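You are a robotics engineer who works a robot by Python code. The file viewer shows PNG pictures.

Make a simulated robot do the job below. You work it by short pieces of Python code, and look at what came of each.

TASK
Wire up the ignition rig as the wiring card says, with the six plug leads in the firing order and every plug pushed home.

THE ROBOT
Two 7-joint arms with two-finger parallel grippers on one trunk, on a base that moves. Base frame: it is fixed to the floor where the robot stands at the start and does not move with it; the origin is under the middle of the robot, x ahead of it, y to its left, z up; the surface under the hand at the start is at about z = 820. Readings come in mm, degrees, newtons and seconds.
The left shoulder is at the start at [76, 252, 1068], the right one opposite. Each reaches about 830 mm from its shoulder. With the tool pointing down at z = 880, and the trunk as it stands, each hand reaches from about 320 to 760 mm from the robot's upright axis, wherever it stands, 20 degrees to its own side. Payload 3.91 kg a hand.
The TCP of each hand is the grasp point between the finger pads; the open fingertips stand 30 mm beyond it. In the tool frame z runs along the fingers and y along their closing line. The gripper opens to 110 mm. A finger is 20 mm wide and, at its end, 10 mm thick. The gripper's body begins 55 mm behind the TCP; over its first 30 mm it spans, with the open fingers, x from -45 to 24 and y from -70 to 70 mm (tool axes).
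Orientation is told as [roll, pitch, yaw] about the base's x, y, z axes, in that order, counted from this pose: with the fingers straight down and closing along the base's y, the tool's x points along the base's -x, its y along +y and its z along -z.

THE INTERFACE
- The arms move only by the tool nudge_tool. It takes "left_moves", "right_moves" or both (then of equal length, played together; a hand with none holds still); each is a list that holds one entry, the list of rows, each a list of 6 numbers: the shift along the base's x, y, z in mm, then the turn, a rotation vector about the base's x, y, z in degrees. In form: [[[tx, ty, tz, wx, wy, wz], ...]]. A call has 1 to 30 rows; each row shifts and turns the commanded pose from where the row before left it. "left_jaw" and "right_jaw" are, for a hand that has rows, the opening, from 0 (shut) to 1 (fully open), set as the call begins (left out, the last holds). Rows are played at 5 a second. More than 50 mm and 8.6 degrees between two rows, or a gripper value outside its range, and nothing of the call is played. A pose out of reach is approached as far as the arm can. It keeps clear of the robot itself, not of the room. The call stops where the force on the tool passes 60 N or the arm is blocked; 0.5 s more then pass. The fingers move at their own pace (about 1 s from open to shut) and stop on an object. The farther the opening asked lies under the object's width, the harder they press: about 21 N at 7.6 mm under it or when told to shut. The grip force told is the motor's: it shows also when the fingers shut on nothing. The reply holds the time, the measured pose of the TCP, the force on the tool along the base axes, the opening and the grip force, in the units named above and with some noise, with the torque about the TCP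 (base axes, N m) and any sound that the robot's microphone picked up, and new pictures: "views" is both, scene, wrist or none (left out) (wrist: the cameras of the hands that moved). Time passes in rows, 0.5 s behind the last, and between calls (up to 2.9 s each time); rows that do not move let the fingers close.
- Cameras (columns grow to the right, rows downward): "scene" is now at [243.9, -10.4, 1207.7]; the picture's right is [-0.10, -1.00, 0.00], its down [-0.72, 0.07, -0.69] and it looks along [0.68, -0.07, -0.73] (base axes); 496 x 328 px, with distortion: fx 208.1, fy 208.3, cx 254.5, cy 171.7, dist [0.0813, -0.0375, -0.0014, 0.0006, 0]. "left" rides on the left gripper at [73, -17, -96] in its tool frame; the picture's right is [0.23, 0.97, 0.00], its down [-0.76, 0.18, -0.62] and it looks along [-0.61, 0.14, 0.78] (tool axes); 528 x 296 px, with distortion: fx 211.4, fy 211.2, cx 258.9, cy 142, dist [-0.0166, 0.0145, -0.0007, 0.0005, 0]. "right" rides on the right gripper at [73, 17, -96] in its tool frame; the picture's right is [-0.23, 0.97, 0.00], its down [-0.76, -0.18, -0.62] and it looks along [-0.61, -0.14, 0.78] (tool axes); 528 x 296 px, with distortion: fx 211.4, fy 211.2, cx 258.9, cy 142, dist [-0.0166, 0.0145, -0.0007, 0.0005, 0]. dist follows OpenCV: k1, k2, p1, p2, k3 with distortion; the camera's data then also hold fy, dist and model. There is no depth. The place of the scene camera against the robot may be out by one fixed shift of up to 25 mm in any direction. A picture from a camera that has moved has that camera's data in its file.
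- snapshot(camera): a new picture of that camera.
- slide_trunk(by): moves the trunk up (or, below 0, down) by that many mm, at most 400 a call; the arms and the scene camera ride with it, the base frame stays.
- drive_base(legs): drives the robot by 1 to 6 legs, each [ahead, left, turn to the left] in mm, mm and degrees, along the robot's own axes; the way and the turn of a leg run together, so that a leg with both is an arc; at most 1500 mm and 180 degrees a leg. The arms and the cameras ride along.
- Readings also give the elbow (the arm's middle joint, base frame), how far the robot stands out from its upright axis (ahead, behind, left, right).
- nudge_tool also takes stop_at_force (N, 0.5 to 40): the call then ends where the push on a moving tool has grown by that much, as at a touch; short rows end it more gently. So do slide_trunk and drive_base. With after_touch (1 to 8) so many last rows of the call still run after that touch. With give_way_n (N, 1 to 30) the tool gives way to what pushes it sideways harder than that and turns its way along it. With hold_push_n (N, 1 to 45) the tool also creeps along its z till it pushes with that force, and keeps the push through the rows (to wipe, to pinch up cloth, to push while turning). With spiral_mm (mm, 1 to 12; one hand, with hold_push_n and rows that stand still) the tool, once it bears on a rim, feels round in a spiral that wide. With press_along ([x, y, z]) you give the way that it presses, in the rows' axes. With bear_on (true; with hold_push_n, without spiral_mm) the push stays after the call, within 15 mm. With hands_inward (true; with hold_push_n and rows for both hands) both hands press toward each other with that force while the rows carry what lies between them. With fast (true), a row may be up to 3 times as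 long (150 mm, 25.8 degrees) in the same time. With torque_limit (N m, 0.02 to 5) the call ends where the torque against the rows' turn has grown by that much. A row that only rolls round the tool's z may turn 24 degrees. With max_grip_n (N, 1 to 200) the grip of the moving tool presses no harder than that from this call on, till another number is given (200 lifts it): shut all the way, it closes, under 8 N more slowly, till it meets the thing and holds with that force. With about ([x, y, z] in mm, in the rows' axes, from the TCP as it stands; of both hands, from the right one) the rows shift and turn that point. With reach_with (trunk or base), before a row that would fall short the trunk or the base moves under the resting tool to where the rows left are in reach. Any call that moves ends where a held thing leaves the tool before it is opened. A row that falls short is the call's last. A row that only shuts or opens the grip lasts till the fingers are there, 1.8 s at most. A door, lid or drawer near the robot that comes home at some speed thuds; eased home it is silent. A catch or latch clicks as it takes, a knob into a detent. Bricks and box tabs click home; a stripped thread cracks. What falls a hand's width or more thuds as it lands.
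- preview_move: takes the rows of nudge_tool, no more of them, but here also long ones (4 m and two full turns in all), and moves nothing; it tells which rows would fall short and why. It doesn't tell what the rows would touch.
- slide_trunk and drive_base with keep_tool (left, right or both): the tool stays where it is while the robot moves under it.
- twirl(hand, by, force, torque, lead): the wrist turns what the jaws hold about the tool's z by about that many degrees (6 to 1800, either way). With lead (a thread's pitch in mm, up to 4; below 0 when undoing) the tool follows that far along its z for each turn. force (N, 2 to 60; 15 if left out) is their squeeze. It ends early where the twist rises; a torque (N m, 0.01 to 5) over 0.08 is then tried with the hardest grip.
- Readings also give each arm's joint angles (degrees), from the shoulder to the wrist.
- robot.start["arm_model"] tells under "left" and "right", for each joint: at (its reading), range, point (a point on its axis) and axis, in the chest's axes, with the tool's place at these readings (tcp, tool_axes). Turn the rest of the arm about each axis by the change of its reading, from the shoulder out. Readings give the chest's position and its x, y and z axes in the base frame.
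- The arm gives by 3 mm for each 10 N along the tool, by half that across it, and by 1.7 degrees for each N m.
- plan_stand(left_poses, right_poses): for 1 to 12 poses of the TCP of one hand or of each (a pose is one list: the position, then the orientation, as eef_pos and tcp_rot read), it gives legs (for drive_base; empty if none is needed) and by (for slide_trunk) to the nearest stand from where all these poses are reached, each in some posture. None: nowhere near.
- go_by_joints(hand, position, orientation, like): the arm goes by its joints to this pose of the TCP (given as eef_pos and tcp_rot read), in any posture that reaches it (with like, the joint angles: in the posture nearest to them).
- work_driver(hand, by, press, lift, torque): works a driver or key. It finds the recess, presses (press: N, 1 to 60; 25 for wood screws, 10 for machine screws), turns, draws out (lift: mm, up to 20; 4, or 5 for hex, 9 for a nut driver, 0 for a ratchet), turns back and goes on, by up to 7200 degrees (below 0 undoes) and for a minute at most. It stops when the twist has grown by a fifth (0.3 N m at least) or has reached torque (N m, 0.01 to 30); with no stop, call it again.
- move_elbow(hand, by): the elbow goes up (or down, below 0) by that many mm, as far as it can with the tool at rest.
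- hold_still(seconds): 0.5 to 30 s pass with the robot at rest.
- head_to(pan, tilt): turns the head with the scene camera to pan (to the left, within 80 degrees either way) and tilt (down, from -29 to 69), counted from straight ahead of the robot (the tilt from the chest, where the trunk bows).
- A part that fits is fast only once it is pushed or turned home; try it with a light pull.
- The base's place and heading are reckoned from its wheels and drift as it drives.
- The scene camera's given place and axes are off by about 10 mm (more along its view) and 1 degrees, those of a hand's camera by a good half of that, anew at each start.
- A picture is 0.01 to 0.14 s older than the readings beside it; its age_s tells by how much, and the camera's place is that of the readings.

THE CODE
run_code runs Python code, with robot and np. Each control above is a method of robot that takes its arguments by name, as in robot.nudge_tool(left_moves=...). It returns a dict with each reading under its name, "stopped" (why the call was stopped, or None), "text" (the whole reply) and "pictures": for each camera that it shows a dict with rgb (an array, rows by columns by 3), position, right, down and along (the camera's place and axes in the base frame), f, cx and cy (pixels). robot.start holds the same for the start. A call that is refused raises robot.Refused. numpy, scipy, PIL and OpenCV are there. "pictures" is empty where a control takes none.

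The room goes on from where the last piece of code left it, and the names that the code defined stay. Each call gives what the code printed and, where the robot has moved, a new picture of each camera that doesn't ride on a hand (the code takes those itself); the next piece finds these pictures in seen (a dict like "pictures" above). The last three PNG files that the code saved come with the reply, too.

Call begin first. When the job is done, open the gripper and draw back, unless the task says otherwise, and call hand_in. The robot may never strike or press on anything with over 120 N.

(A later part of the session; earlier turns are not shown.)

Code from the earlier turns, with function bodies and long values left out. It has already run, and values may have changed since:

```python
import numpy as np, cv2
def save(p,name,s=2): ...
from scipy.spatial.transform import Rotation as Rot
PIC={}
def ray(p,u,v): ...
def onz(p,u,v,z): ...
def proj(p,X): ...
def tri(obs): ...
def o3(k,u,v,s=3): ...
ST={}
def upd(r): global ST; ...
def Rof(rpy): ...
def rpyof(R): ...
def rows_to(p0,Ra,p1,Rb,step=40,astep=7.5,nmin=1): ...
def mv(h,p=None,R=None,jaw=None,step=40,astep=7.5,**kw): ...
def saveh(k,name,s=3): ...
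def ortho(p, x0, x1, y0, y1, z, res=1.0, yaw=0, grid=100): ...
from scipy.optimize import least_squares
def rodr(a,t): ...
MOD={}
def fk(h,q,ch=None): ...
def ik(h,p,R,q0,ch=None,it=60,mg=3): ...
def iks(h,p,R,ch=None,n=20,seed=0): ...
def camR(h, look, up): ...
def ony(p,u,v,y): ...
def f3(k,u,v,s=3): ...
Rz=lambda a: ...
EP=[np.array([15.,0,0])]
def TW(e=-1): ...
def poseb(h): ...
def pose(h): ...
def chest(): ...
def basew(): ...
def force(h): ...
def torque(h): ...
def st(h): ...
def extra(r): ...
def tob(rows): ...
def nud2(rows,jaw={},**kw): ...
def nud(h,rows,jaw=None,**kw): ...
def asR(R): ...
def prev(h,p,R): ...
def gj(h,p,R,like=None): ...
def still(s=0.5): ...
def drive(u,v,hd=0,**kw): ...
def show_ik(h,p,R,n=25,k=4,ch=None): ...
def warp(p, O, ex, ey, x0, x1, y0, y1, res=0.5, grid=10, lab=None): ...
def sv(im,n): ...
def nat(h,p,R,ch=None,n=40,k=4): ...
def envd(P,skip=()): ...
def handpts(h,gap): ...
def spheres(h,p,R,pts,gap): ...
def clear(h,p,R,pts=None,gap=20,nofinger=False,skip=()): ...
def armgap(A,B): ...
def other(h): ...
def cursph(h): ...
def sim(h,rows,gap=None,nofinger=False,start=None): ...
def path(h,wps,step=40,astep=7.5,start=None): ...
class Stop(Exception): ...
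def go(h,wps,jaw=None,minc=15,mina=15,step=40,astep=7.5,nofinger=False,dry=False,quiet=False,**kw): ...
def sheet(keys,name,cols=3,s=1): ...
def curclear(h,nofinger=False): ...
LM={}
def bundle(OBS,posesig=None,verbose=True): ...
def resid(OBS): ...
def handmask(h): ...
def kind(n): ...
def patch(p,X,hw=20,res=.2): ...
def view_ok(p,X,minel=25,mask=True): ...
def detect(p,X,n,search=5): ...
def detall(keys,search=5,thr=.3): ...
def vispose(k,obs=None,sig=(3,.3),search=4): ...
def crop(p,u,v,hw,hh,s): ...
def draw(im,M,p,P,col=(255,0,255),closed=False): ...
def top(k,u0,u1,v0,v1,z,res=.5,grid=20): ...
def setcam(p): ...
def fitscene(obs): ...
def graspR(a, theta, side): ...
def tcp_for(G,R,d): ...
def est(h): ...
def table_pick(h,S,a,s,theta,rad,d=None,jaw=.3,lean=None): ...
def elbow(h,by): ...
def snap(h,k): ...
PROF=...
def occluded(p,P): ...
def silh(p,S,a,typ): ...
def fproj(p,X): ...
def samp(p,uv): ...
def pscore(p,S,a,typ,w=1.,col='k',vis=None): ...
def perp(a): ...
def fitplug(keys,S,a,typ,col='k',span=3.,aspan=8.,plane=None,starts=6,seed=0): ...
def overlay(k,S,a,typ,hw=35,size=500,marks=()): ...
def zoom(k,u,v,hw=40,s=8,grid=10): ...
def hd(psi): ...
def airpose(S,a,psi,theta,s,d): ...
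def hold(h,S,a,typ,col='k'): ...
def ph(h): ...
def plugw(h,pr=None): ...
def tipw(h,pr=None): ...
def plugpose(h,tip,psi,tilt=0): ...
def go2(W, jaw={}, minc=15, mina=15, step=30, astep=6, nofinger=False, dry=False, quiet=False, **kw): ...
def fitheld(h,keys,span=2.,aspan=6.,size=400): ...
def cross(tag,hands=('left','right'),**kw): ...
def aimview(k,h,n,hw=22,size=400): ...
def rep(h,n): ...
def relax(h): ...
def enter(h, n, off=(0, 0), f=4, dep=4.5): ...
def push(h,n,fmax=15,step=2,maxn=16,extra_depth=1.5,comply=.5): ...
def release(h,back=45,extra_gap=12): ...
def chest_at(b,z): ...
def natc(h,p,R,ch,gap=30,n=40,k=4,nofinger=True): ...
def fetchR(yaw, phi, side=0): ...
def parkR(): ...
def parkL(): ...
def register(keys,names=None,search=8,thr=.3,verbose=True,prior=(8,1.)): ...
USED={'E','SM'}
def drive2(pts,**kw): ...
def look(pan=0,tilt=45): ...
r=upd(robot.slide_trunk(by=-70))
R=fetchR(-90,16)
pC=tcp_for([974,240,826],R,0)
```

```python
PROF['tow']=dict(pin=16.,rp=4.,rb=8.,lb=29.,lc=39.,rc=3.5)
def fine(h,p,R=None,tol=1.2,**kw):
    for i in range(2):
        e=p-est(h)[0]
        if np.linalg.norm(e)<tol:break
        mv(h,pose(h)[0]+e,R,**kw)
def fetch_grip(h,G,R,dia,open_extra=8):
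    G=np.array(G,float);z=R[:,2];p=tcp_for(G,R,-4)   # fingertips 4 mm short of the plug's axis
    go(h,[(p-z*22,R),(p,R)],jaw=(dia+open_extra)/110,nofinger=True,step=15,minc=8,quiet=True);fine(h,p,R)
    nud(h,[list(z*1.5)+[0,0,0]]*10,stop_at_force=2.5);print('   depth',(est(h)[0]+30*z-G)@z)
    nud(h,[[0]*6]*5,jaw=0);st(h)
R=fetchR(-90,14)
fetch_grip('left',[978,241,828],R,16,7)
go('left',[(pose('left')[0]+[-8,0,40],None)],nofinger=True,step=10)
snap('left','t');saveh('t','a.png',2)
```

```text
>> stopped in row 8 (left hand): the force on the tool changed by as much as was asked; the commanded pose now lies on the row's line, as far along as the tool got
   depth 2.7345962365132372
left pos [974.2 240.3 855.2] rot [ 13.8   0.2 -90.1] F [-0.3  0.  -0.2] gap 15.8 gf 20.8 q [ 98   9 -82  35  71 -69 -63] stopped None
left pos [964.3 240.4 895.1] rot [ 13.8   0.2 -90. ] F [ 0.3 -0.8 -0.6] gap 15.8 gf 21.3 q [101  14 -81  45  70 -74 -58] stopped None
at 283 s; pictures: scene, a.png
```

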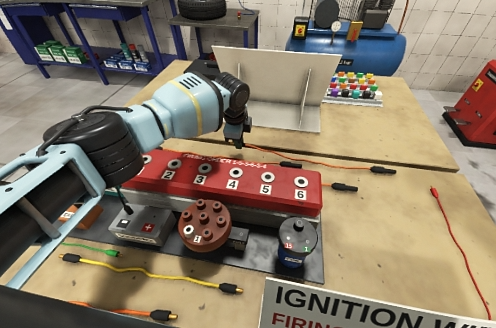

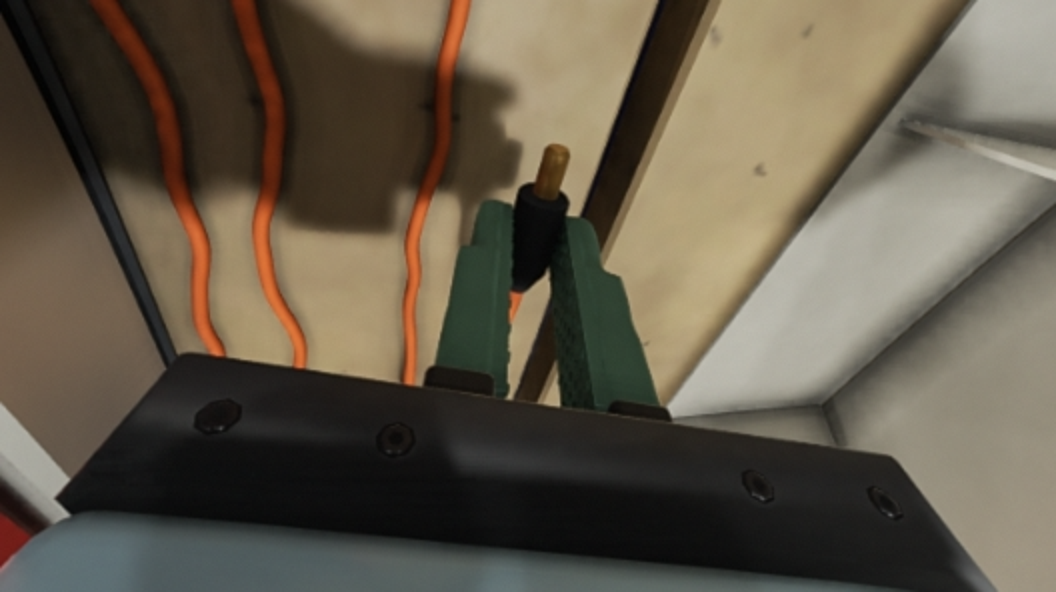

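```python
go('left',[([950,220,1000],fetchR(-90,20)),([925,170,1200],fetchR(-90,45)),([900,200,1430],fetchR(-90,70))],nofinger=True,step=20,astep=4,stop_at_force=5)
look(5,35);still(2);snap('scene','s');saveh('s','a.png',2)
```

```text
left pos [ 900.5  198.6 1430.3] rot [ 70.4  -0.1 -90.1] F [-0.1 -0.8 -0.1] gap 15.8 gf 21.0 q [141  24 -72  80  52 -82 -37] stopped None
at 309 s; pictures: scene, a.png
```

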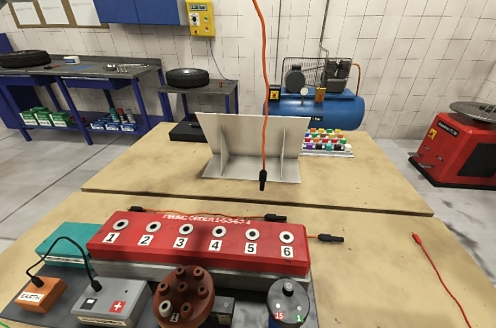

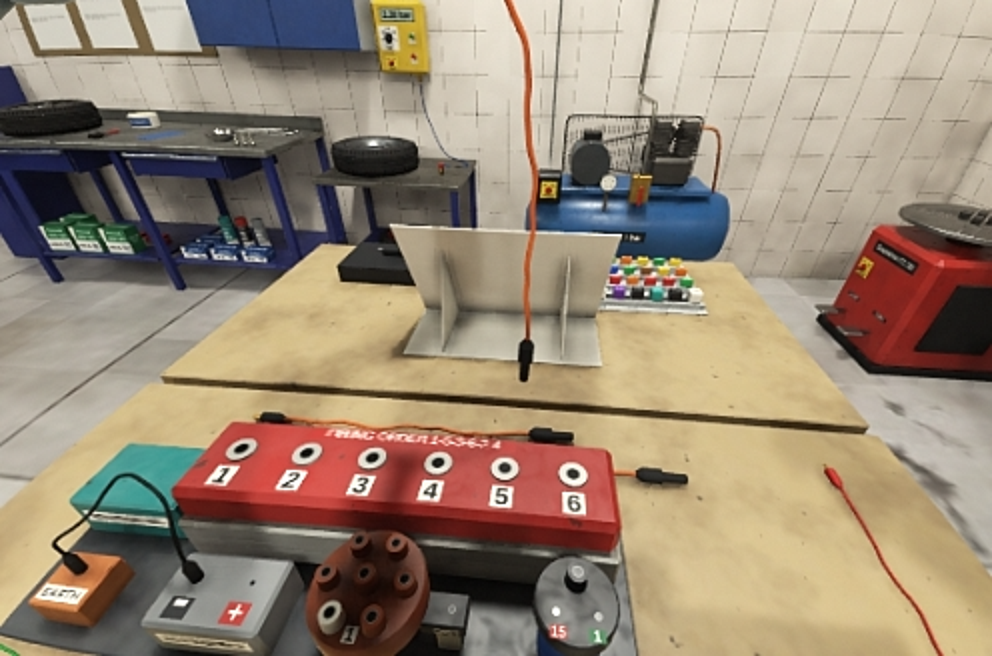

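```python
r=upd(robot.slide_trunk(by=70));extra(r);st('left')
go('left',[([660,400,1480],[20,-55,-70])],step=15,astep=3)
drive2([(100,74),(100,339)])
look(0,45);still(2);snap('scene','s');register(['s'],search=12);saveh('s','a.png',2);st('left');st('right')
```

```text
left pos [ 901.5  201.1 1496.2] rot [ 70.1  -0.2 -90. ] F [ 0.8 -0.4 -0.4] gap 15.8 gf 21.1 q [115  16 -54  71  36 -84 -49] stopped None
left pos [ 658.7  402.1 1483.6] rot [ 19.7 -55.1 -69.7] F [-0.  -0.3 -0.8] gap 15.8 gf 21.0 q [ 105   56  -23   96  103 -102   -8] stopped None
base [102.5 336.2  -0.2] None
register [0.04, -1.83, -1.96] n 8 rms mm 0.23 base [100.8 334.4  -0.2]
left pos [ 493.1  663.1 1482.7] rot [ 20.  -55.  -69.9] F [ 0.   0.3 -0.7] gap 15.8 gf 20.5 q [ 105   56  -23   96  103 -102   -8] stopped None
right pos [ 497.6  -64.4 1301.3] rot [  0.1 -49.7  25.5] F [-0.5 -0.3  0.4] gap 0.0 gf 16.9 q [ 69  90 -25 120 101 -70   8] stopped None
at 323 s; pictures: scene, a.png
```

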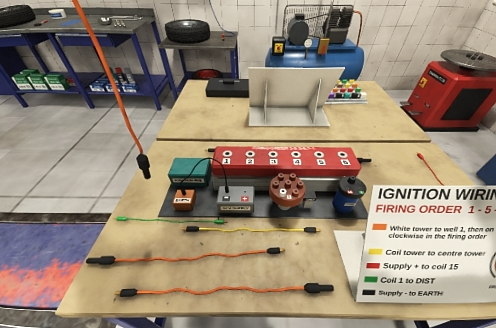

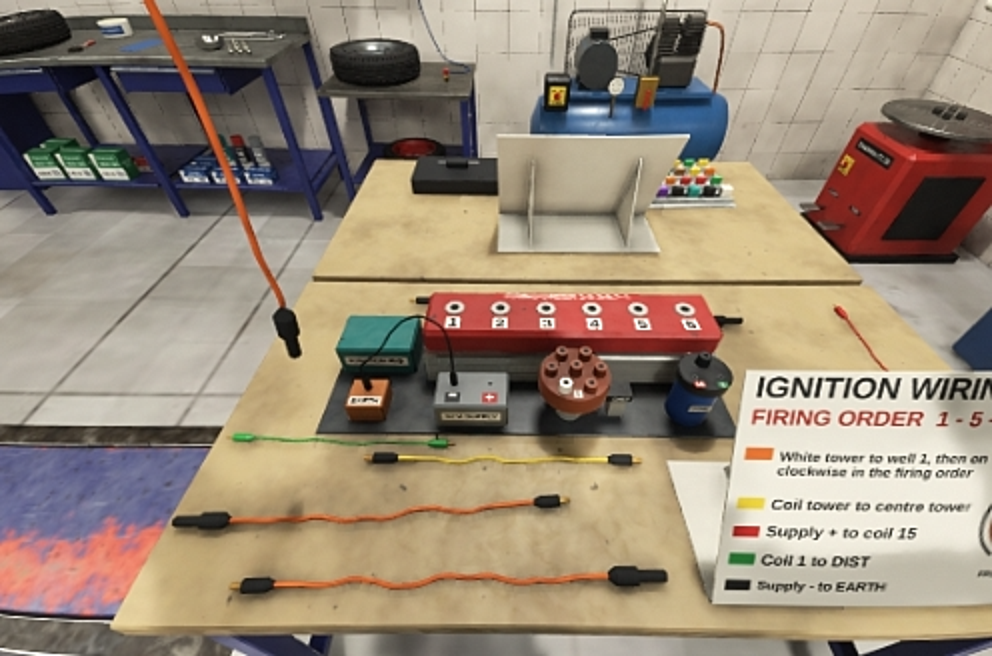

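```python
Ry=lambda a:Rot.from_euler('y',a,degrees=True).as_matrix()
Rx=lambda a:Rot.from_euler('x',a,degrees=True).as_matrix()
go('left',[([500,660,1430],[0,-50,-10]),([500,660,1350],Ry(-35)@Rof([0,0,80]))],step=15,astep=4,dry=True)
go('left',[([500,660,1430],[0,-50,-10]),([500,660,1350],Ry(-35)@Rof([0,0,80]))],step=15,astep=4)
still(3);snap('scene','s');saveh('s','a.png',2)
```

```text
sim left {'clear': (346.9, 'finger', 'blackarch'), 'arms': (368.0, 'upper', 'upper'), 'err': 0.2, 'mg': 1, 'q': array([ 106,   60,  -44,  117,   86, -114,  131])}
left pos [ 499.1  660.5 1349.1] rot [-34.5  -6.   81.7] F [ 0.1  0.3 -0.2] gap 15.8 gf 20.8 q [ 117   64  -58  118   90 -107  131] stopped None
at 337 s; pictures: scene, a.png
```

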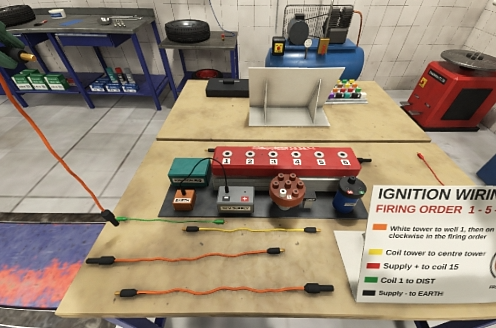

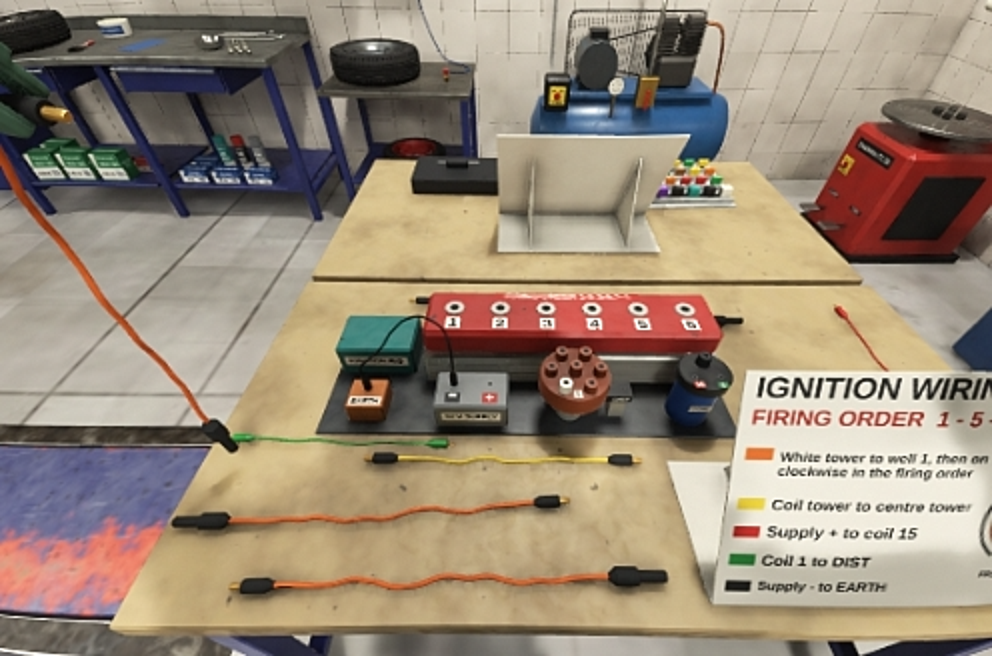

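```python
print(onz(*o3('s',234,450,2),880))
W=[([490,650,1275],Ry(-30)@Rof([0,0,80])),([495,500,1190],Ry(-22)@Rof([0,0,75])),([508,330,1030],Ry(-10)@Rof([0,0,70])),([517,225,880],[0,0,65])]
go('left',W,step=15,astep=3,nofinger=True,dry=True)
go('left',W,step=15,astep=3,nofinger=True)
nud('left',[[0,0,-2,0,0,0]]*11,stop_at_force=2.5);st('left')
nud('left',[[0]*6]*4,jaw=.3)
go('left',[(pose('left')[0]+[0,0,80],None),([500,520,1120],[0,-25,0]),parkL()],nofinger=True,jaw=.3)
still();snap('scene','s');saveh('s','a.png',2)
```

```text
[531.3 730.  880. ]
  sim left {'clear': (9.7, 'body', 'towers'), 'arms': (289.2, 'wrist', 'finger'), 'err': 0.5, 'mg': 9, 'q': array([ 78,  -7, -93,  66,  70, -81, 141])}
  sim left {'clear': (9.7, 'body', 'towers'), 'arms': (289.2, 'wrist', 'finger'), 'err': 0.5, 'mg': 9, 'q': array([ 78,  -7, -93,  66,  70, -81, 141])}
Traceback (most recent call last):
  File "code61", line 5, in <module>
    go('left',W,step=15,astep=3,nofinger=True)
    ~~^^^^^^^^^^^^^^^^^^^^^^^^^^^^^^^^^^^^^^^^
  File "code17", line 71, in go
    if bad:raise Stop('clearance')
           ^^^^^^^^^^^^^^^^^^^^^^^
Stop: clearance
at 337 s; pictures: none, as the robot has not moved
```

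```python
W=[([490,650,1275],Ry(-30)@Rof([0,0,80])),([492,500,1190],Ry(-25)@Rof([0,0,75])),([500,330,1030],Ry(-20)@Rof([0,0,72])),([508,225,880],Ry(-16)@Rof([0,0,70]))]
go('left',W,step=15,astep=3,nofinger=True)
nud('left',[[0,0,-2,0,0,0]]*11,stop_at_force=2.5);st('left')
nud('left',[[0]*6]*4,jaw=.3)
go('left',[(pose('left')[0]+[-15,0,80],None),([500,520,1120],[0,-25,0]),parkL()],nofinger=True,jaw=.3)
still();snap('scene','s');saveh('s','a.png',2)
```

```text
left pos [509.9 225.  880.5] rot [-15.1  -5.5  70.9] F [-0.2  0.  -0.6] gap 15.8 gf 20.7 q [ 78  -5 -98  79  54 -80 161] stopped None
left pos [507.5 223.4 858.4] rot [-15.1  -5.7  70.9] F [-0.3 -0.5 -0.2] gap 15.8 gf 21.4 q [ 76  -6 -99  77  52 -78 160] stopped None
left pos [ 502.6  737.7 1251.3] rot [  0.5 -50.  -35.3] F [-0.4 -0.2  0.1] gap 32.7 gf 0.0 q [114  95 -80 119 108 -62  -9] stopped None
at 359 s; pictures: scene, a.png
```

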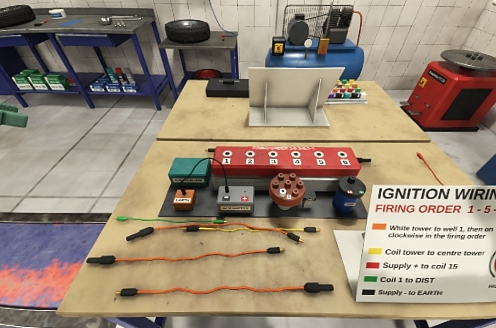

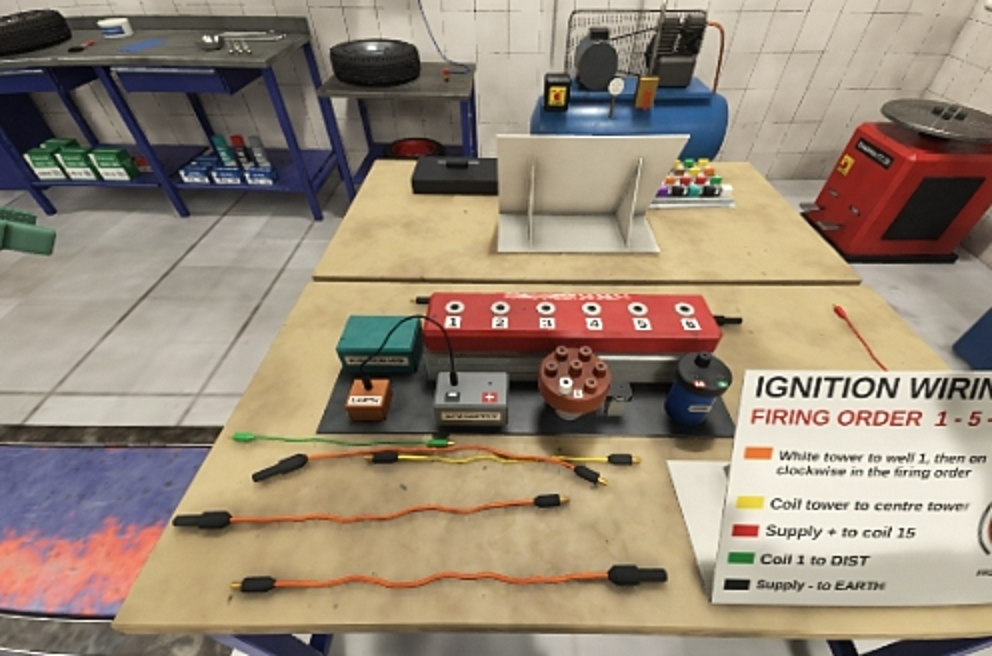

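```python
drive2([(100,140),(250,140)])
r=upd(robot.slide_trunk(by=-45));extra(r)
look(0,45);still();snap('scene','s');register(['s'],search=12);print(chest()[0])
R=fetchR(90,12,10);pB=tcp_for([880,-86,829],R,0)
go('right',[([740,-150,1200],[0,-30,60]),(pB+[-50,0,200],R),(pB+[-10,0,50],R),(pB,R)],jaw=.35,dry=True,nofinger=True);
```

```text
base [242.3 134.5  -0.2] None
register [0.03, -0.25, 2.1] n 8 rms mm 0.12 base [242.3 136.7  -0.2]
[ 269.4  136.8 1207.4]
  sim right {'clear': (-67.9, 'upper', 'card'), 'arms': (368.0, 'upper', 'upper'), 'err': 0.1, 'mg': 10, 'q': array([ 77,  28, -57,  65,  61, -76, -63])}
at 365 s; pictures: scene
```

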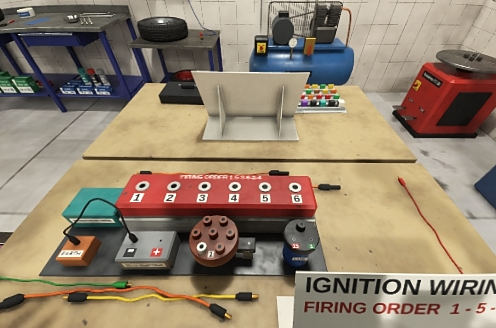

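```python
elbow('right',70)
go('right',[([740,-150,1220],[0,-30,60]),(pB+[-50,0,280],R)],jaw=.35,minc=40)
elbow('right',90)
go('right',[(pB+[-10,0,50],R),(pB,R)],jaw=.35,dry=True,nofinger=True);
```

```text
right pos [ 644.  -260.  1255.3] rot [  0.1 -49.4  25.3] F [-0.   0.8 -0.4] gap 0.0 gf 16.7 q [ 54 118 -16 124 125 -45  -5] stopped None
   elbow [ 221.5 -412.  1340.3] (153.8, 'cam', 'card')
right pos [ 825.6  -89.7 1137.5] rot [-12.2 -10.   92.3] F [-0.1  0.2 -0.1] gap 38.0 gf 0.0 q [-39 143  59  84 117 -68 -53] stopped None
   >> right hand out of reach, approached as far as the arm can: row 1
right pos [ 825.3  -90.  1138. ] rot [-12.4 -10.   92.1] F [ 0.8 -0.3  0.5] gap 38.0 gf 0.1 q [-32 146  49  85 125 -63 -56] stopped None
   elbow [ 524.8 -281.1 1366.5] (157.9, 'upper', 'card')
  sim right {'clear': (45.6, 'body', 'block'), 'arms': (368.0, 'upper', 'upper'), 'err': 43.0, 'mg': 1, 'q': array([-65, 146,  53,  78, 104, -40, -54])}
at 370 s; pictures: scene
```

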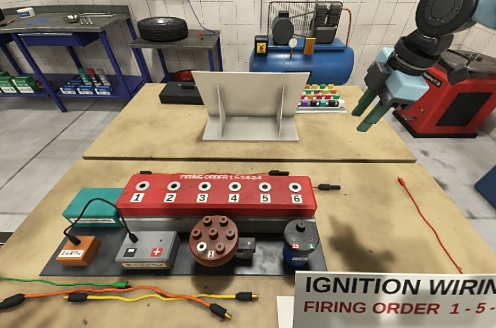

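```python
def parkR():
    b=basew();return np.array([b[0]+500,b[1]-370,1300]),Rof([0,-50,25])
def parkL():
    b=basew();return np.array([b[0]+500,b[1]+370,1250]),Rof([0,-50,-30])
go('right',[([760,-200,1280],[0,-35,50]),([680,-300,1380],[0,-55,25])])
o=natc('right',[740,-260,1380],[0,-55,25],chest(),k=8)
q=[x[1] for x in o if x[1][5]<0 and x[1][1]<80 and x[2][3][2]>1250][0];print(q)
gj('right',[740,-260,1380],[0,-55,25],q)
go('right',[([780,-150,1250],[0,-30,60]),(pB+[-50,0,280],R),(pB+[-10,0,50],R),(pB,R)],jaw=.35,dry=True,nofinger=True);
```

```text
right pos [ 679.8 -303.3 1379.9] rot [  0.4 -55.1  25. ] F [ 0.  -0.1  0.4] gap 38.0 gf 0.1 q [  7 101  56  99 114 -75  -1] stopped None
   right 4 [99, 46, -7, 96, 72, -111, 4] elbow [ 519. -354. 1192.] (37.3, 'upper', 'card')
   right 4 [99, 46, -7, 96, 72, -111, 4] elbow [ 520. -353. 1192.] (37.1, 'upper', 'card')
   right 4 [99, 46, -7, 96, 72, -111, 4] elbow [ 521. -352. 1192.] (36.8, 'upper', 'card')
Traceback (most recent call last):
  File "code65", line 8, in <module>
    q=[x[1] for x in o if x[1][5]<0 and x[1][1]<80 and x[2][3][2]>1250][0];print(q)
      ~~~~~~~~~~~~~~~~~~~~~~~~~~~~~~~~~~~~~~~~~~~~~~~~~~~~~~~~~~~~~~~~~^^^
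IndexError: list index out of range
at 373 s; pictures: scene
```

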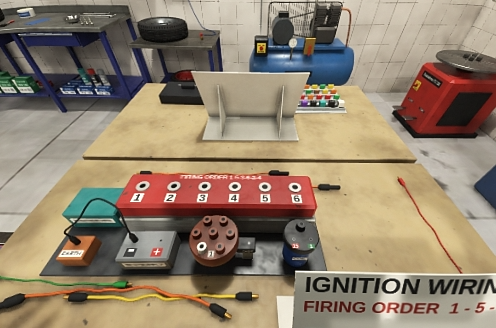

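```python
def swivel(h,p,R,seed,ch=None,n=25,dq=5,gap=30):
    p=np.array(p,float);R=asR(R);q0,e,pts=ik(h,p,R,seed,ch,it=150,mg=1);out=[];rng=MOD[h]['rng']
    if e>1.5:return []
    for sg in(1,-1):
        q=q0.copy();prevn=None
        for i in range(n):
            pp,RR,pts,axs=fk(h,q,ch)
            if i or sg==1:out.append((float(np.minimum(q-rng[:,0],rng[:,1]-q).min()),q.copy(),pts,clear(h,p,R,pts,gap,True)))
            N=np.linalg.svd(np.vstack([np.cross(axs,pp-pts).T/300,axs.T]))[2][-1]
            N=N*sg if prevn is None and N[0]>=0 else (-N*sg if prevn is None else N*np.sign(N@prevn));prevn=N
            q2,e,_=ik(h,p,R,q+N*dq*1.5,ch,mg=1)
            if e>1.5 or np.abs(q2-q).max()<.7:break
            q=q2
    out.sort(key=lambda x:x[2][3][2]);return out
def pr(o,every=3):
    for a,q,pts,c in o[::every]:print('   ',round(a),np.round(q).astype(int).tolist(),np.round(pts[3]),c)
o=swivel('right',[700,-300,1380],[0,-55,25],[140,65,-80,95,105,-75,5]);pr(o)
q=[x[1] for x in o if x[1][0]<150 and x[1][1]<88][-1];print(q)
gj('right',[700,-300,1380],[0,-55,25],q)
go('right',[([780,-150,1250],[0,-30,60]),(pB+[-50,0,280],R),(pB+[-10,0,50],R),(pB,R)],jaw=.35,dry=True,nofinger=True);
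```

```text
1 [97, 52, -1, 97, 78, -114, 2] [ 492. -377. 1188.] (42.7, 'upper', 'card')
    11 [99, 61, -12, 97, 86, -104, 4] [ 454. -403. 1201.] (77.4, 'upper', 'card')
    20 [106, 69, -27, 97, 94, -95, 4] [ 416. -422. 1221.] (114.2, 'upper', 'card')
    27 [117, 74, -43, 97, 99, -88, 3] [ 390. -430. 1239.] (140.7, 'upper', 'card')
    31 [130, 77, -60, 97, 103, -84, 2] [ 372. -433. 1253.] (159.1, 'upper', 'card')
    26 [144, 78, -77, 97, 106, -80, 1] [ 359. -435. 1264.] (171.2, 'upper', 'card')
    11 [159, 78, -94, 97, 109, -77, 0] [ 348. -435. 1274.] (181.5, 'upper', 'card')
    1 [169, 78, -106, 97, 111, -75, 0] [ 340. -434. 1282.] (186.9, 'upper', 'card')
[149.2  78.3 -82.6  97.2 106.7 -79.4   1. ]
Traceback (most recent call last):
  File "code66", line 20, in <module>
    gj('right',[700,-300,1380],[0,-55,25],q)
    ~~^^^^^^^^^^^^^^^^^^^^^^^^^^^^^^^^^^^^^^
  File "code11", line 43, in gj
    r=upd(robot.go_by_joints(hand=h,position=[float(x) for x in pb],orientation=[float(x) for x in rpy],**kw));extra(r);st(h);return r
          ~~~~~~~~~~~~~~~~~~^^^^^^^^^^^^^^^^^^^^^^^^^^^^^^^^^^^^^^^^^^^^^^^^^^^^^^^^^^^^^^^^^^^^^^^^^^^^^^^^^
Refused: it found no way there; nothing moved
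at 373 s; pictures: scene
```

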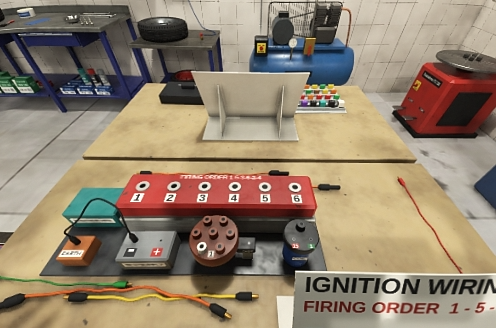

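```python
def jsteps(h,q1,n=4,minc=40,dry=False):
    q0=np.array(ST[h+'_joint angles'],float);q1=np.array(q1,float);O=cursph(other(h));w=(1e9,);ag=(1e9,)
    for t in np.linspace(0,1,21):
        p,R,pts,_=fk(h,q0+(q1-q0)*t);w=min(w,clear(h,p,R,pts,ST[h+'_finger_gap']));ag=min(ag,armgap(spheres(h,p,R,pts,40),O))
    print('  joint path',w,ag)
    if dry:return
    if w[0]<minc or ag[0]<30:raise Stop('clearance')
    for t in np.linspace(0,1,n+1)[1:]:
        q=q0+(q1-q0)*t;p,R,_,_=fk(h,q);gj(h,p,R,q)
jsteps('right',[135,77,-66,97,104,-83,2])
go('right',[([780,-150,1250],[0,-30,60]),(pB+[-50,0,280],R),(pB+[-10,0,50],R),(pB,R)],jaw=.35,dry=True,nofinger=True);
pr(swivel('right',pB,R,[110,30,-110,65,90,-60,-50]),2)
```

```text
joint path (157.4, 'upper', 'card') (368.0, 'upper', 'upper')
right pos [ 661.7 -358.2 1364.2] rot [  8.  -56.9  12.4] F [ 0.3 -0.2 -0.7] gap 38.0 gf 0.1 q [ 52 116  -7  99 134 -58 -13] stopped None
right pos [ 667.8 -367.1 1346.2] rot [ 14.9 -57.    6.7] F [ 0.5 -0.6 -0.4] gap 38.0 gf 0.1 q [ 55 110  -9  98 132 -59 -12] stopped None
right pos [ 689.5 -336.9 1348.2] rot [ 13.1 -56.5  12.1] F [ 0.8  0.  -0.9] gap 38.0 gf 0.1 q [ 41 108   6  98 130 -60 -10] stopped None
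Traceback (most recent call last):
  File "code67", line 11, in <module>
    jsteps('right',[135,77,-66,97,104,-83,2])
    ~~~~~~^^^^^^^^^^^^^^^^^^^^^^^^^^^^^^^^^^^
  File "code67", line 10, in jsteps
    q=q0+(q1-q0)*t;p,R,_,_=fk(h,q);gj(h,p,R,q)
                                   ~~^^^^^^^^^
  File "code11", line 43, in gj
    r=upd(robot.go_by_joints(hand=h,position=[float(x) for x in pb],orientation=[float(x) for x in rpy],**kw));extra(r);st(h);return r
          ~~~~~~~~~~~~~~~~~~^^^^^^^^^^^^^^^^^^^^^^^^^^^^^^^^^^^^^^^^^^^^^^^^^^^^^^^^^^^^^^^^^^^^^^^^^^^^^^^^^
Refused: it found no way there; nothing moved
at 377 s; pictures: scene
```

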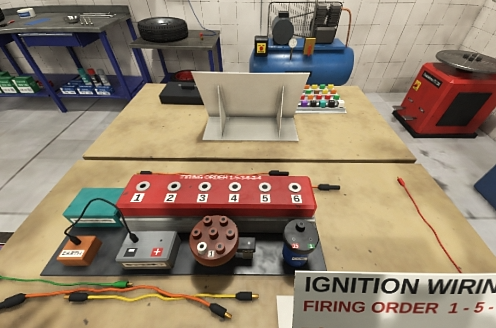

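```python
go('right',[([630,-280,1320],[0,-50,25])],minc=40)
elbow('right',-60);elbow('right',-50)
```

```text
right pos [ 629.7 -279.1 1321. ] rot [ -0.4 -50.3  25. ] F [-0.5  0.4 -0.1] gap 38.0 gf 0.0 q [ 59 111  -6 116 124 -62  -2] stopped None
right pos [ 629.7 -279.3 1321.1] rot [ -0.1 -50.1  25. ] F [ 0.2 -0.4 -0.1] gap 38.0 gf 0.0 q [ 61  97   2 116 113 -76   6] stopped None
   elbow [ 276.9 -443.7 1255.3] (188.8, 'upper', 'card')
   >> right hand out of reach, approached as far as the arm can: row 1
right pos [ 630.5 -280.5 1318. ] rot [  0.2 -49.8  24.9] F [ 1.1  0.9 -2.6] gap 38.0 gf 0.1 q [ 54  91  12 116 108 -81   8] stopped None
   elbow [ 298.2 -448.3 1231.6] (190.0, 'upper', 'card')
at 382 s; pictures: scene
```

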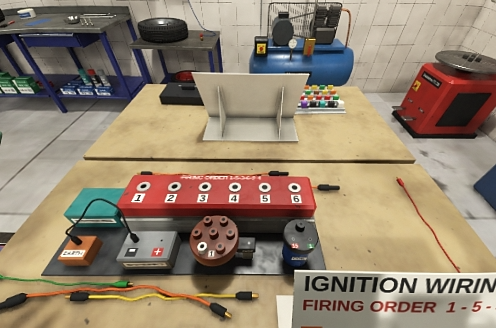

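```python
o=swivel('right',[680,-260,1320],[0,-50,25],[110,70,-45,108,100,-80,5]);pr(o)
q=min(o,key=lambda x:abs(x[1][0]-100))[1];print(q)
try: gj('right',[680,-260,1320],[0,-50,25],q)
except robot.Refused as e: print(e)
print(curclear('right'))
```

```text
1 [85, 53, 2, 111, 81, -114, 11] [ 478. -383. 1148.] (16.9, 'upper', 'card')
    13 [86, 64, -8, 111, 89, -102, 12] [ 431. -415. 1172.] (75.3, 'upper', 'card')
    24 [93, 74, -22, 111, 95, -91, 12] [ 391. -433. 1201.] (120.1, 'upper', 'card')
    30 [105, 79, -39, 111, 99, -85, 11] [ 367. -439. 1221.] (146.2, 'upper', 'card')
    33 [120, 81, -55, 111, 101, -82, 10] [ 354. -441. 1234.] (161.5, 'upper', 'card')
    33 [135, 82, -72, 111, 103, -79, 10] [ 345. -442. 1243.] (170.5, 'upper', 'card')
    20 [150, 83, -88, 111, 105, -77, 9] [ 337. -442. 1251.] (177.8, 'upper', 'card')
    5 [165, 82, -105, 111, 106, -75, 9] [ 330. -442. 1260.] (184.9, 'upper', 'card')
[101.   77.4 -33.1 111.3  98.1 -86.8  11.4]
right pos [ 681.4 -259.6 1320.2] rot [ -0.1 -49.9  24.8] F [ 0.9  1.  -0.6] gap 38.0 gf 0.1 q [ 96  77 -28 112  97 -88  12] stopped None
(136.7, 'upper', 'card')
at 384 s; pictures: scene
```

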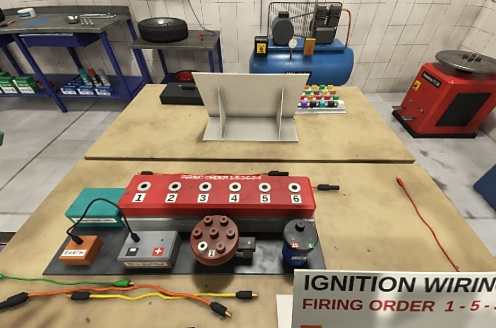

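```python
pr(swivel('right',pB,R,[110,30,-110,65,90,-60,-50]),2)
go('right',[([800,-150,1300],[0,-35,60])],jaw=.35,minc=40)
elbow('right',90)
go('right',[(pB+[-50,0,280],R)],jaw=.35,minc=40);print(curclear('right'),fk('right',ST['right_joint angles'])[2][3])
go('right',[(pB+[-10,0,50],R),(pB,R)],jaw=.35,dry=True,nofinger=True);
```

```text
21 [61, 1, -1, 64, 12, -94, -89] [ 532. -123.  984.] (-62.4, 'upper', 'card')
    21 [61, 4, -5, 64, 16, -94, -87] [ 532. -136.  985.] (-62.8, 'upper', 'card')
    22 [62, 6, -10, 64, 21, -93, -84] [ 532. -148.  987.] (-63.3, 'upper', 'card')
    23 [62, 9, -14, 64, 25, -92, -81] [ 533. -161.  990.] (-64.1, 'upper', 'card')
    26 [64, 14, -24, 64, 34, -89, -76] [ 535. -185.  999.] (-66.4, 'upper', 'card')
    30 [67, 19, -33, 64, 42, -85, -72] [ 539. -207. 1013.] (-69.4, 'upper', 'card')
    34 [70, 23, -43, 64, 50, -81, -68] [ 544. -225. 1029.] (-69.0, 'upper', 'card')
    38 [74, 26, -54, 63, 58, -77, -65] [ 549. -240. 1048.] (-64.9, 'upper', 'card')
    43 [79, 28, -64, 63, 66, -72, -62] [ 555. -251. 1069.] (-60.4, 'upper', 'card')
    48 [84, 30, -75, 63, 73, -67, -60] [ 561. -259. 1090.] (-46.1, 'upper', 'card')
    53 [90, 31, -86, 63, 80, -62, -59] [ 568. -262. 1112.] (-27.9, 'upper', 'card')
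    50 [95, 31, -97, 63, 88, -57, -58] [ 575. -261. 1134.] (-9.2, 'upper', 'card')
    40 [100, 30, -107, 63, 95, -52, -58] [ 581. -258. 1155.] (9.3, 'upper', 'card')
    30 [105, 28, -117, 63, 104, -47, -60] [ 587. -250. 1176.] (26.9, 'upper', 'card')
    20 [109, 26, -127, 63, 113, -43, -62] [ 593. -240. 1194.] (43.2, 'upper', 'card')
    11 [113, 23, -136, 63, 122, -39, -65] [ 598. -227. 1211.] (45.6, 'body', 'block')
    3 [116, 20, -144, 63, 133, -35, -69] [ 603. -212. 1224.] (45.6, 'body', 'block')
right pos [ 798.7 -149.8 1299.8] rot [  0.1 -35.   60. ] F [-0.3  0.3 -0.3] gap 38.0 gf 0.1 q [ 111   42  -43   76   95 -105  -21] stopped None
right pos [ 799.6 -149.6 1298.1] rot [  0.2 -35.1  60. ] F [ 0.1 -0.2  0. ] gap 38.0 gf 0.0 q [138  50 -92  76 122 -84 -28] stopped None
   elbow [ 488.5 -352.3 1321.6] (149.8, 'upper', 'card')
right pos [ 823.   -93.  1135.6] rot [-12.2  -9.4  92.1] F [ 0.3 -0.3 -0.2] gap 38.0 gf 0.0 q [ 129   41 -102   85  104  -78  -48] stopped None
(119.0, 'upper', 'card') [ 540.  -310.8 1293.5]
  sim right {'clear': (9.3, 'upper', 'card'), 'arms': (368.0, 'upper', 'upper'), 'err': 0.0, 'mg': 39, 'q': array([ 101,   30, -108,   64,   96,  -52,  -58])}
at 390 s; pictures: scene
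```

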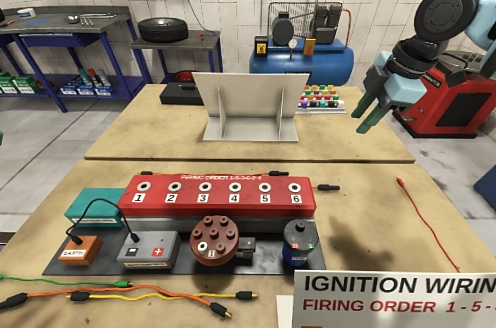

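```python
r=upd(robot.slide_trunk(by=45));extra(r)
go('right',[(pB+[-35,0,180],R)],jaw=.35,minc=40)
elbow('right',35)
go('right',[(pB+[-10,0,50],R),(pB,R)],jaw=.35,dry=True,nofinger=True)
go('right',[(pB+[-10,0,50],R)],jaw=.35,minc=30,nofinger=True);print(curclear('right',1),chest()[0])
still();snap('right','t');saveh('t','a.png',2);sv(top('t',820,960,-160,60,831,.2,20),'b.png')
```

```text
sim right {'clear': (22.7, 'upper', 'card'), 'arms': (368.0, 'upper', 'upper'), 'err': 0.0, 'mg': 19, 'q': array([ 82,  33, -65,  74,  73, -84, -55])}
Traceback (most recent call last):
  File "code71", line 3, in <module>
    go('right',[(pB+[-35,0,180],R)],jaw=.35,minc=40)
    ~~^^^^^^^^^^^^^^^^^^^^^^^^^^^^^^^^^^^^^^^^^^^^^^
  File "code17", line 71, in go
    if bad:raise Stop('clearance')
           ^^^^^^^^^^^^^^^^^^^^^^^
Stop: clearance
at 391 s; pictures: scene
```

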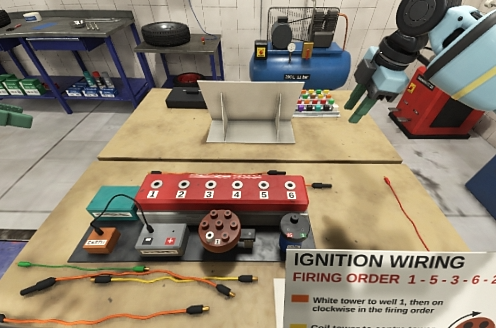

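```python
st('right');print(curclear('right'),fk('right',ST['right_joint angles'])[2][3],chest()[0])
def elbow_to(h,q3max=-120,maxup=150):
    # raise the elbow along its circle till joint 3 reaches q3max or a joint nears its end
    p,R=pose(h);q=np.array(ST[h+'_joint angles'],float);z0=fk(h,q)[2][3][2]
    o=[x for x in swivel(h,*fk(h,q)[:2],q) if x[0]>12 and x[1][2]>=q3max and x[1][1]<82 and x[1][0]<150 and x[2][3][2]<z0+maxup]
    if o and o[-1][2][3][2]-z0>8: elbow(h,float(o[-1][2][3][2]-z0))
elbow_to('right')
go('right',[(pB+[-35,0,180],R)],jaw=.35,minc=40)
elbow_to('right',-125)
go('right',[(pB+[-10,0,50],R),(pB,R)],jaw=.35,dry=True,nofinger=True)
go('right',[(pB+[-10,0,50],R)],jaw=.35,minc=30,nofinger=True);print(curclear('right',1),chest()[0])
still();snap('right','t');saveh('t','a.png',2);sv(top('t',820,960,-160,60,831,.2,20),'b.png')
```

```text
right pos [ 823.   -92.5 1182.7] rot [-11.8  -9.8  92.3] F [-0.1 -0.1  0.6] gap 38.0 gf 0.0 q [ 95  33 -61  75  80 -99 -53] stopped None
(90.2, 'upper', 'card') [ 545.8 -278.  1243.8] [ 236.2  137.  1255.7]
right pos [ 823.2  -91.9 1183.8] rot [-12.2  -9.7  92.3] F [ 0.1 -0.4  0.2] gap 38.0 gf 0.1 q [ 128   34 -118   76  117  -70  -57] stopped None
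   elbow [ 517.5 -278.8 1376.3] (192.7, 'upper', 'card')
right pos [ 837.   -92.3 1037.9] rot [-12.   -9.8  91.9] F [-0.1 -0.2 -0.4] gap 38.0 gf 0.0 q [ 114   32 -122   74  112  -55  -56] stopped None
  sim right {'clear': (36.5, 'upper', 'card'), 'arms': (368.0, 'upper', 'upper'), 'err': 0.1, 'mg': 24, 'q': array([  89,   19, -119,   42,  115,  -47,  -74])}
right pos [864.7 -92.5 908.2] rot [-12.3  -9.9  92. ] F [ 0.9 -0.6 -0.6] gap 38.0 gf 0.0 q [  96   24 -120   56  111  -48  -66] stopped None
(56.8, 'body', 'cover') [ 235.9  137.  1255.7]
at 396 s; pictures: scene, a.png, b.png
```

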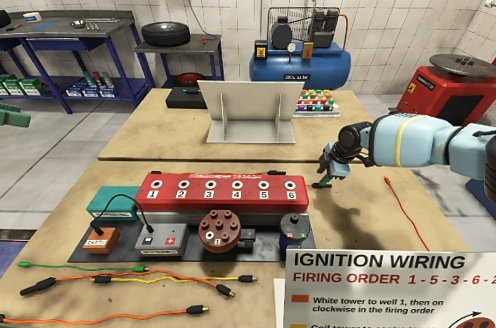

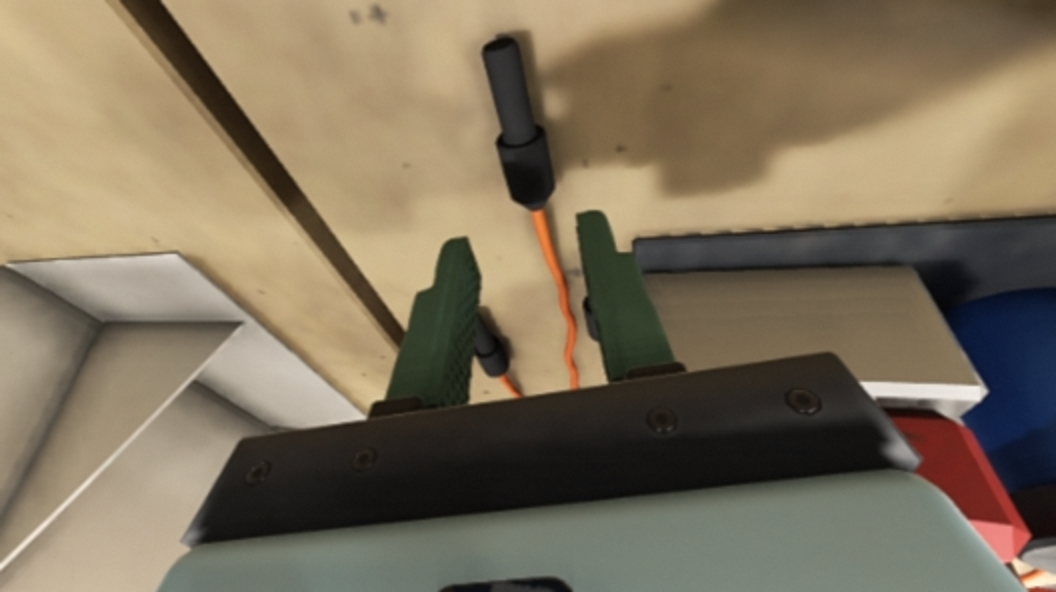

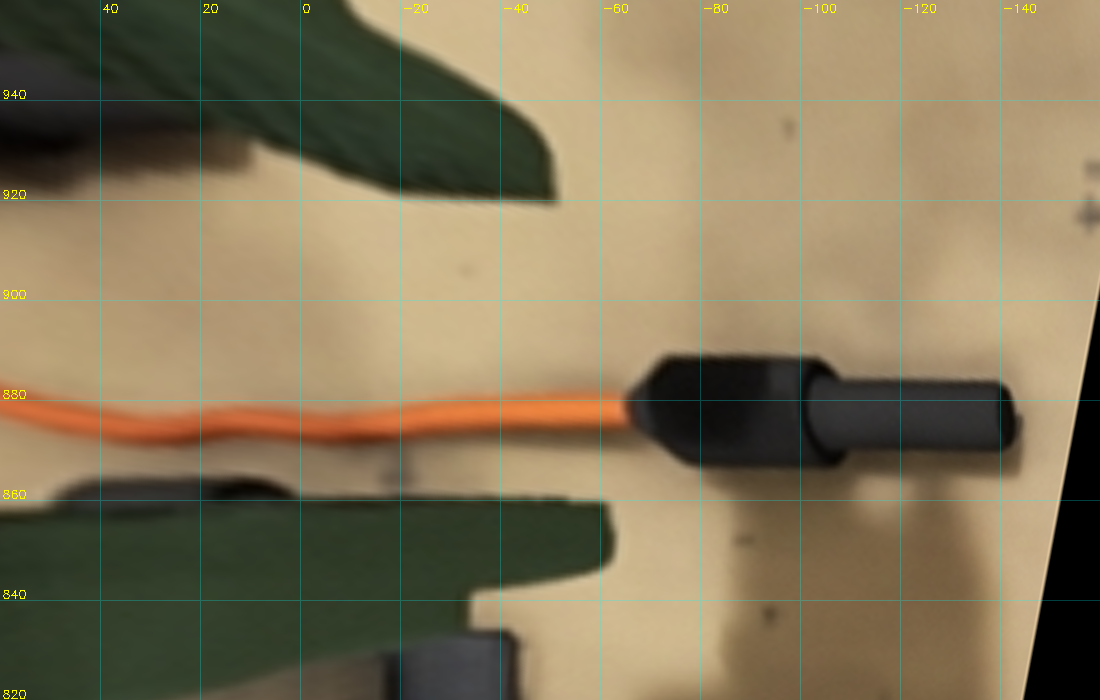

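```python
fetch_grip('right',[877.7,-90,831],R,22,10);print(curclear('right',1))
W=[([870,-80,960],fetchR(90,15,10)),([880,0,1180],fetchR(90,40,10)),([880,90,1480],fetchR(90,68,10))]
go('right',W,nofinger=True,step=20,astep=4,stop_at_force=5,minc=25)
still(2);snap('scene','s');saveh('s','a.png',2)
```

```text
>> stopped in row 8 (right hand): the force on the tool changed by as much as was asked; the commanded pose now lies on the row's line, as far along as the tool got
   depth 5.097753675315693
right pos [873.2 -92.  856.1] rot [-12.1  -9.9  92.5] F [-0.5  0.2  0.4] gap 20.9 gf 20.8 q [  88   18 -117   42  114  -47  -74] stopped None
(32.9, 'upper', 'card')
right pos [ 880.8   88.3 1481. ] rot [-68.3  -3.7  99. ] F [ 0.4  0.8 -0.3] gap 20.9 gf 20.9 q [ 146   11 -115   66   86  -47  -31] stopped None
at 430 s; pictures: scene, a.png
```

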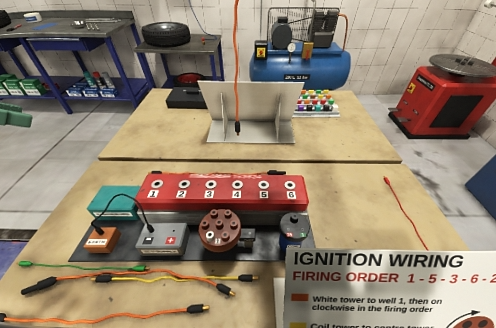

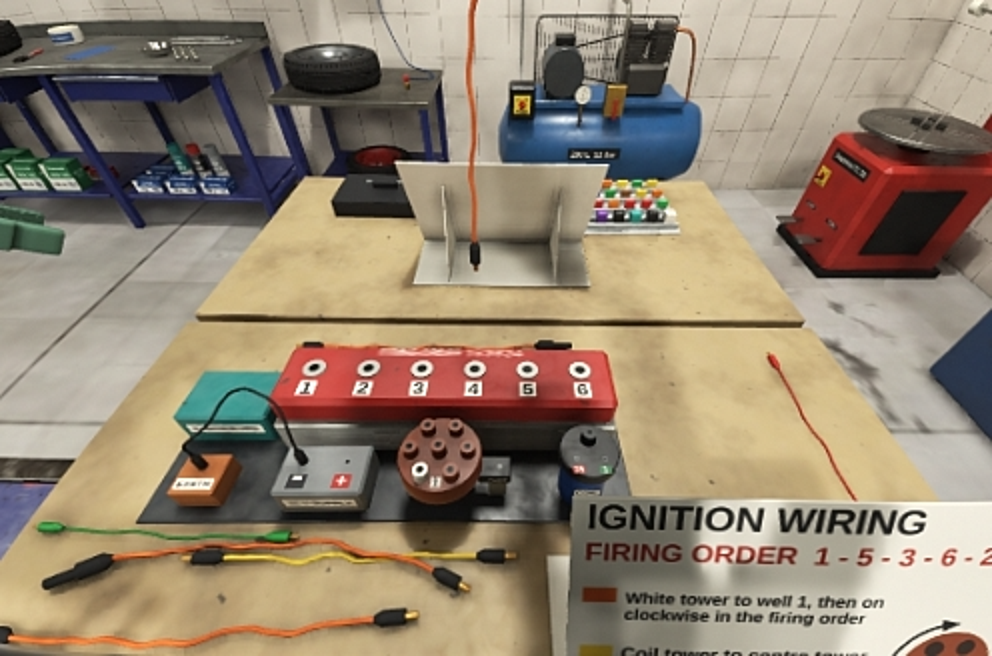

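```python
go('right',[([680,130,1490],fetchR(90,35,35))],step=15,astep=3)
drive2([(100,137),(100,440)])
look(0,45);still();snap('scene','s');register(['s'],search=12)
go('right',[([430,620,1330],[0,-45,90])],step=15,astep=3,dry=True)
go('right',[([430,620,1330],[0,-45,90])],step=15,astep=3)
still(3);snap('scene','s');saveh('s','a.png',2)
```

```text
right pos [ 678.4  128.8 1489.8] rot [-40.4 -28.  111.8] F [-0.6  0.  -0.3] gap 20.9 gf 20.9 q [144  25 -93  84 121 -64 -35] stopped None
base [101.4 434.1  -0.7] None
register [0.1, 3.0, -1.56] n 8 rms mm 0.24 base [104.5 432.2  -0.6]
  sim right {'clear': (322.4, 'upper', 'card'), 'arms': (142.4, 'finger', 'body'), 'err': 0.3, 'mg': 26, 'q': array([131,   4, -94,  91, 131, -44,  -8])}
right pos [ 430.3  621.5 1330.7] rot [ -0.1 -45.1  90.2] F [ 0.6 -0.3 -1.5] gap 20.9 gf 21.1 q [134   4 -93  92 130 -44  -6] stopped None
at 447 s; pictures: scene, a.png
```

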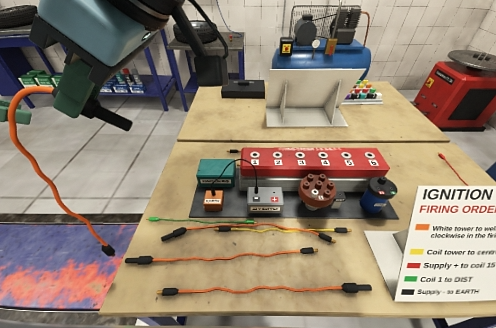

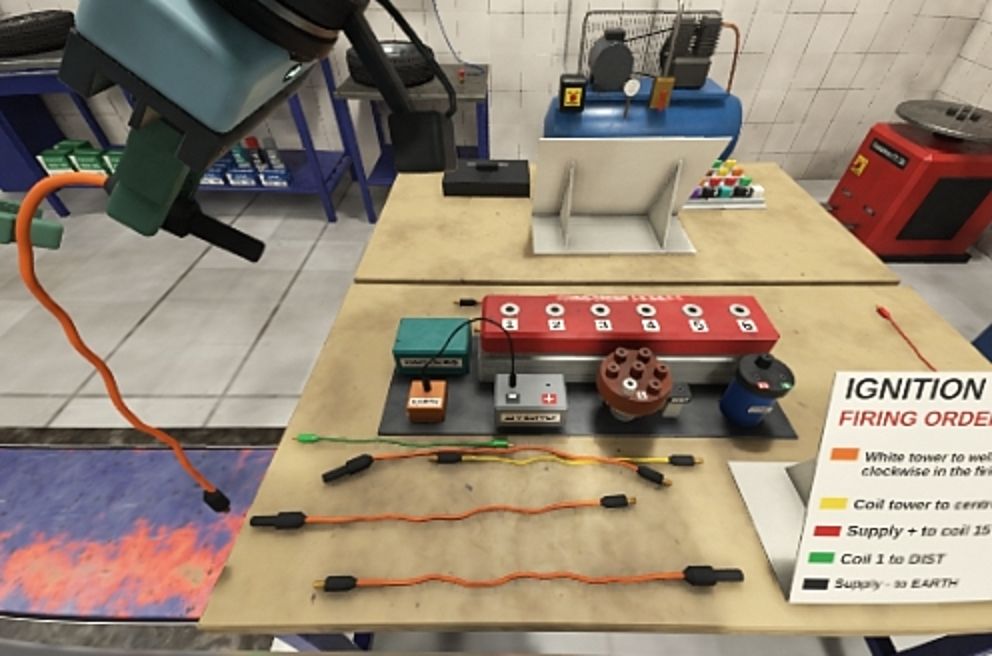

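```python
print(onz(*o3('s',229,512,2),935))
W=[([422,585,1300],[0,-45,90]),([422,580,1205],[0,-42,90]),([422,450,1120],[0,-30,90]),([424,330,990],[0,-18,90]),([426,250,880],[0,-10,90])]
go('right',W,step=15,astep=3,nofinger=True,minc=20)
nud('right',[[0,0,-2,0,0,0]]*12,stop_at_force=2.5);st('right');print(curclear('right',1))
nud('right',[[0]*6]*4,jaw=.33)
go('right',[(pose('right')[0]+[0,0,80],None),([520,250,1150],[0,-35,50]),parkR()],nofinger=True,jaw=.33)
still();snap('scene','s');saveh('s','a.png',2)
```

```text
[420.1 761.7 935. ]
right pos [425.8 250.4 880.9] rot [ 0.2 -9.9 89.8] F [-0.4  0.2 -1. ] gap 20.9 gf 21.6 q [  96   44 -124  121   70  -51   -9] stopped None
right pos [426.3 249.9 856.6] rot [ 0.2 -9.9 89.7] F [-0.7  0.5 -0.5] gap 20.9 gf 21.0 q [  93   43 -125  118   68  -49   -9] stopped None
(41.2, 'cam', 'card')
right pos [ 603.2   62.  1301.2] rot [ -0.3 -49.8  25.2] F [-0.2 -0.1  0.1] gap 35.7 gf 0.1 q [129  74 -96 105  97 -60   9] stopped None
at 468 s; pictures: scene, a.png
```

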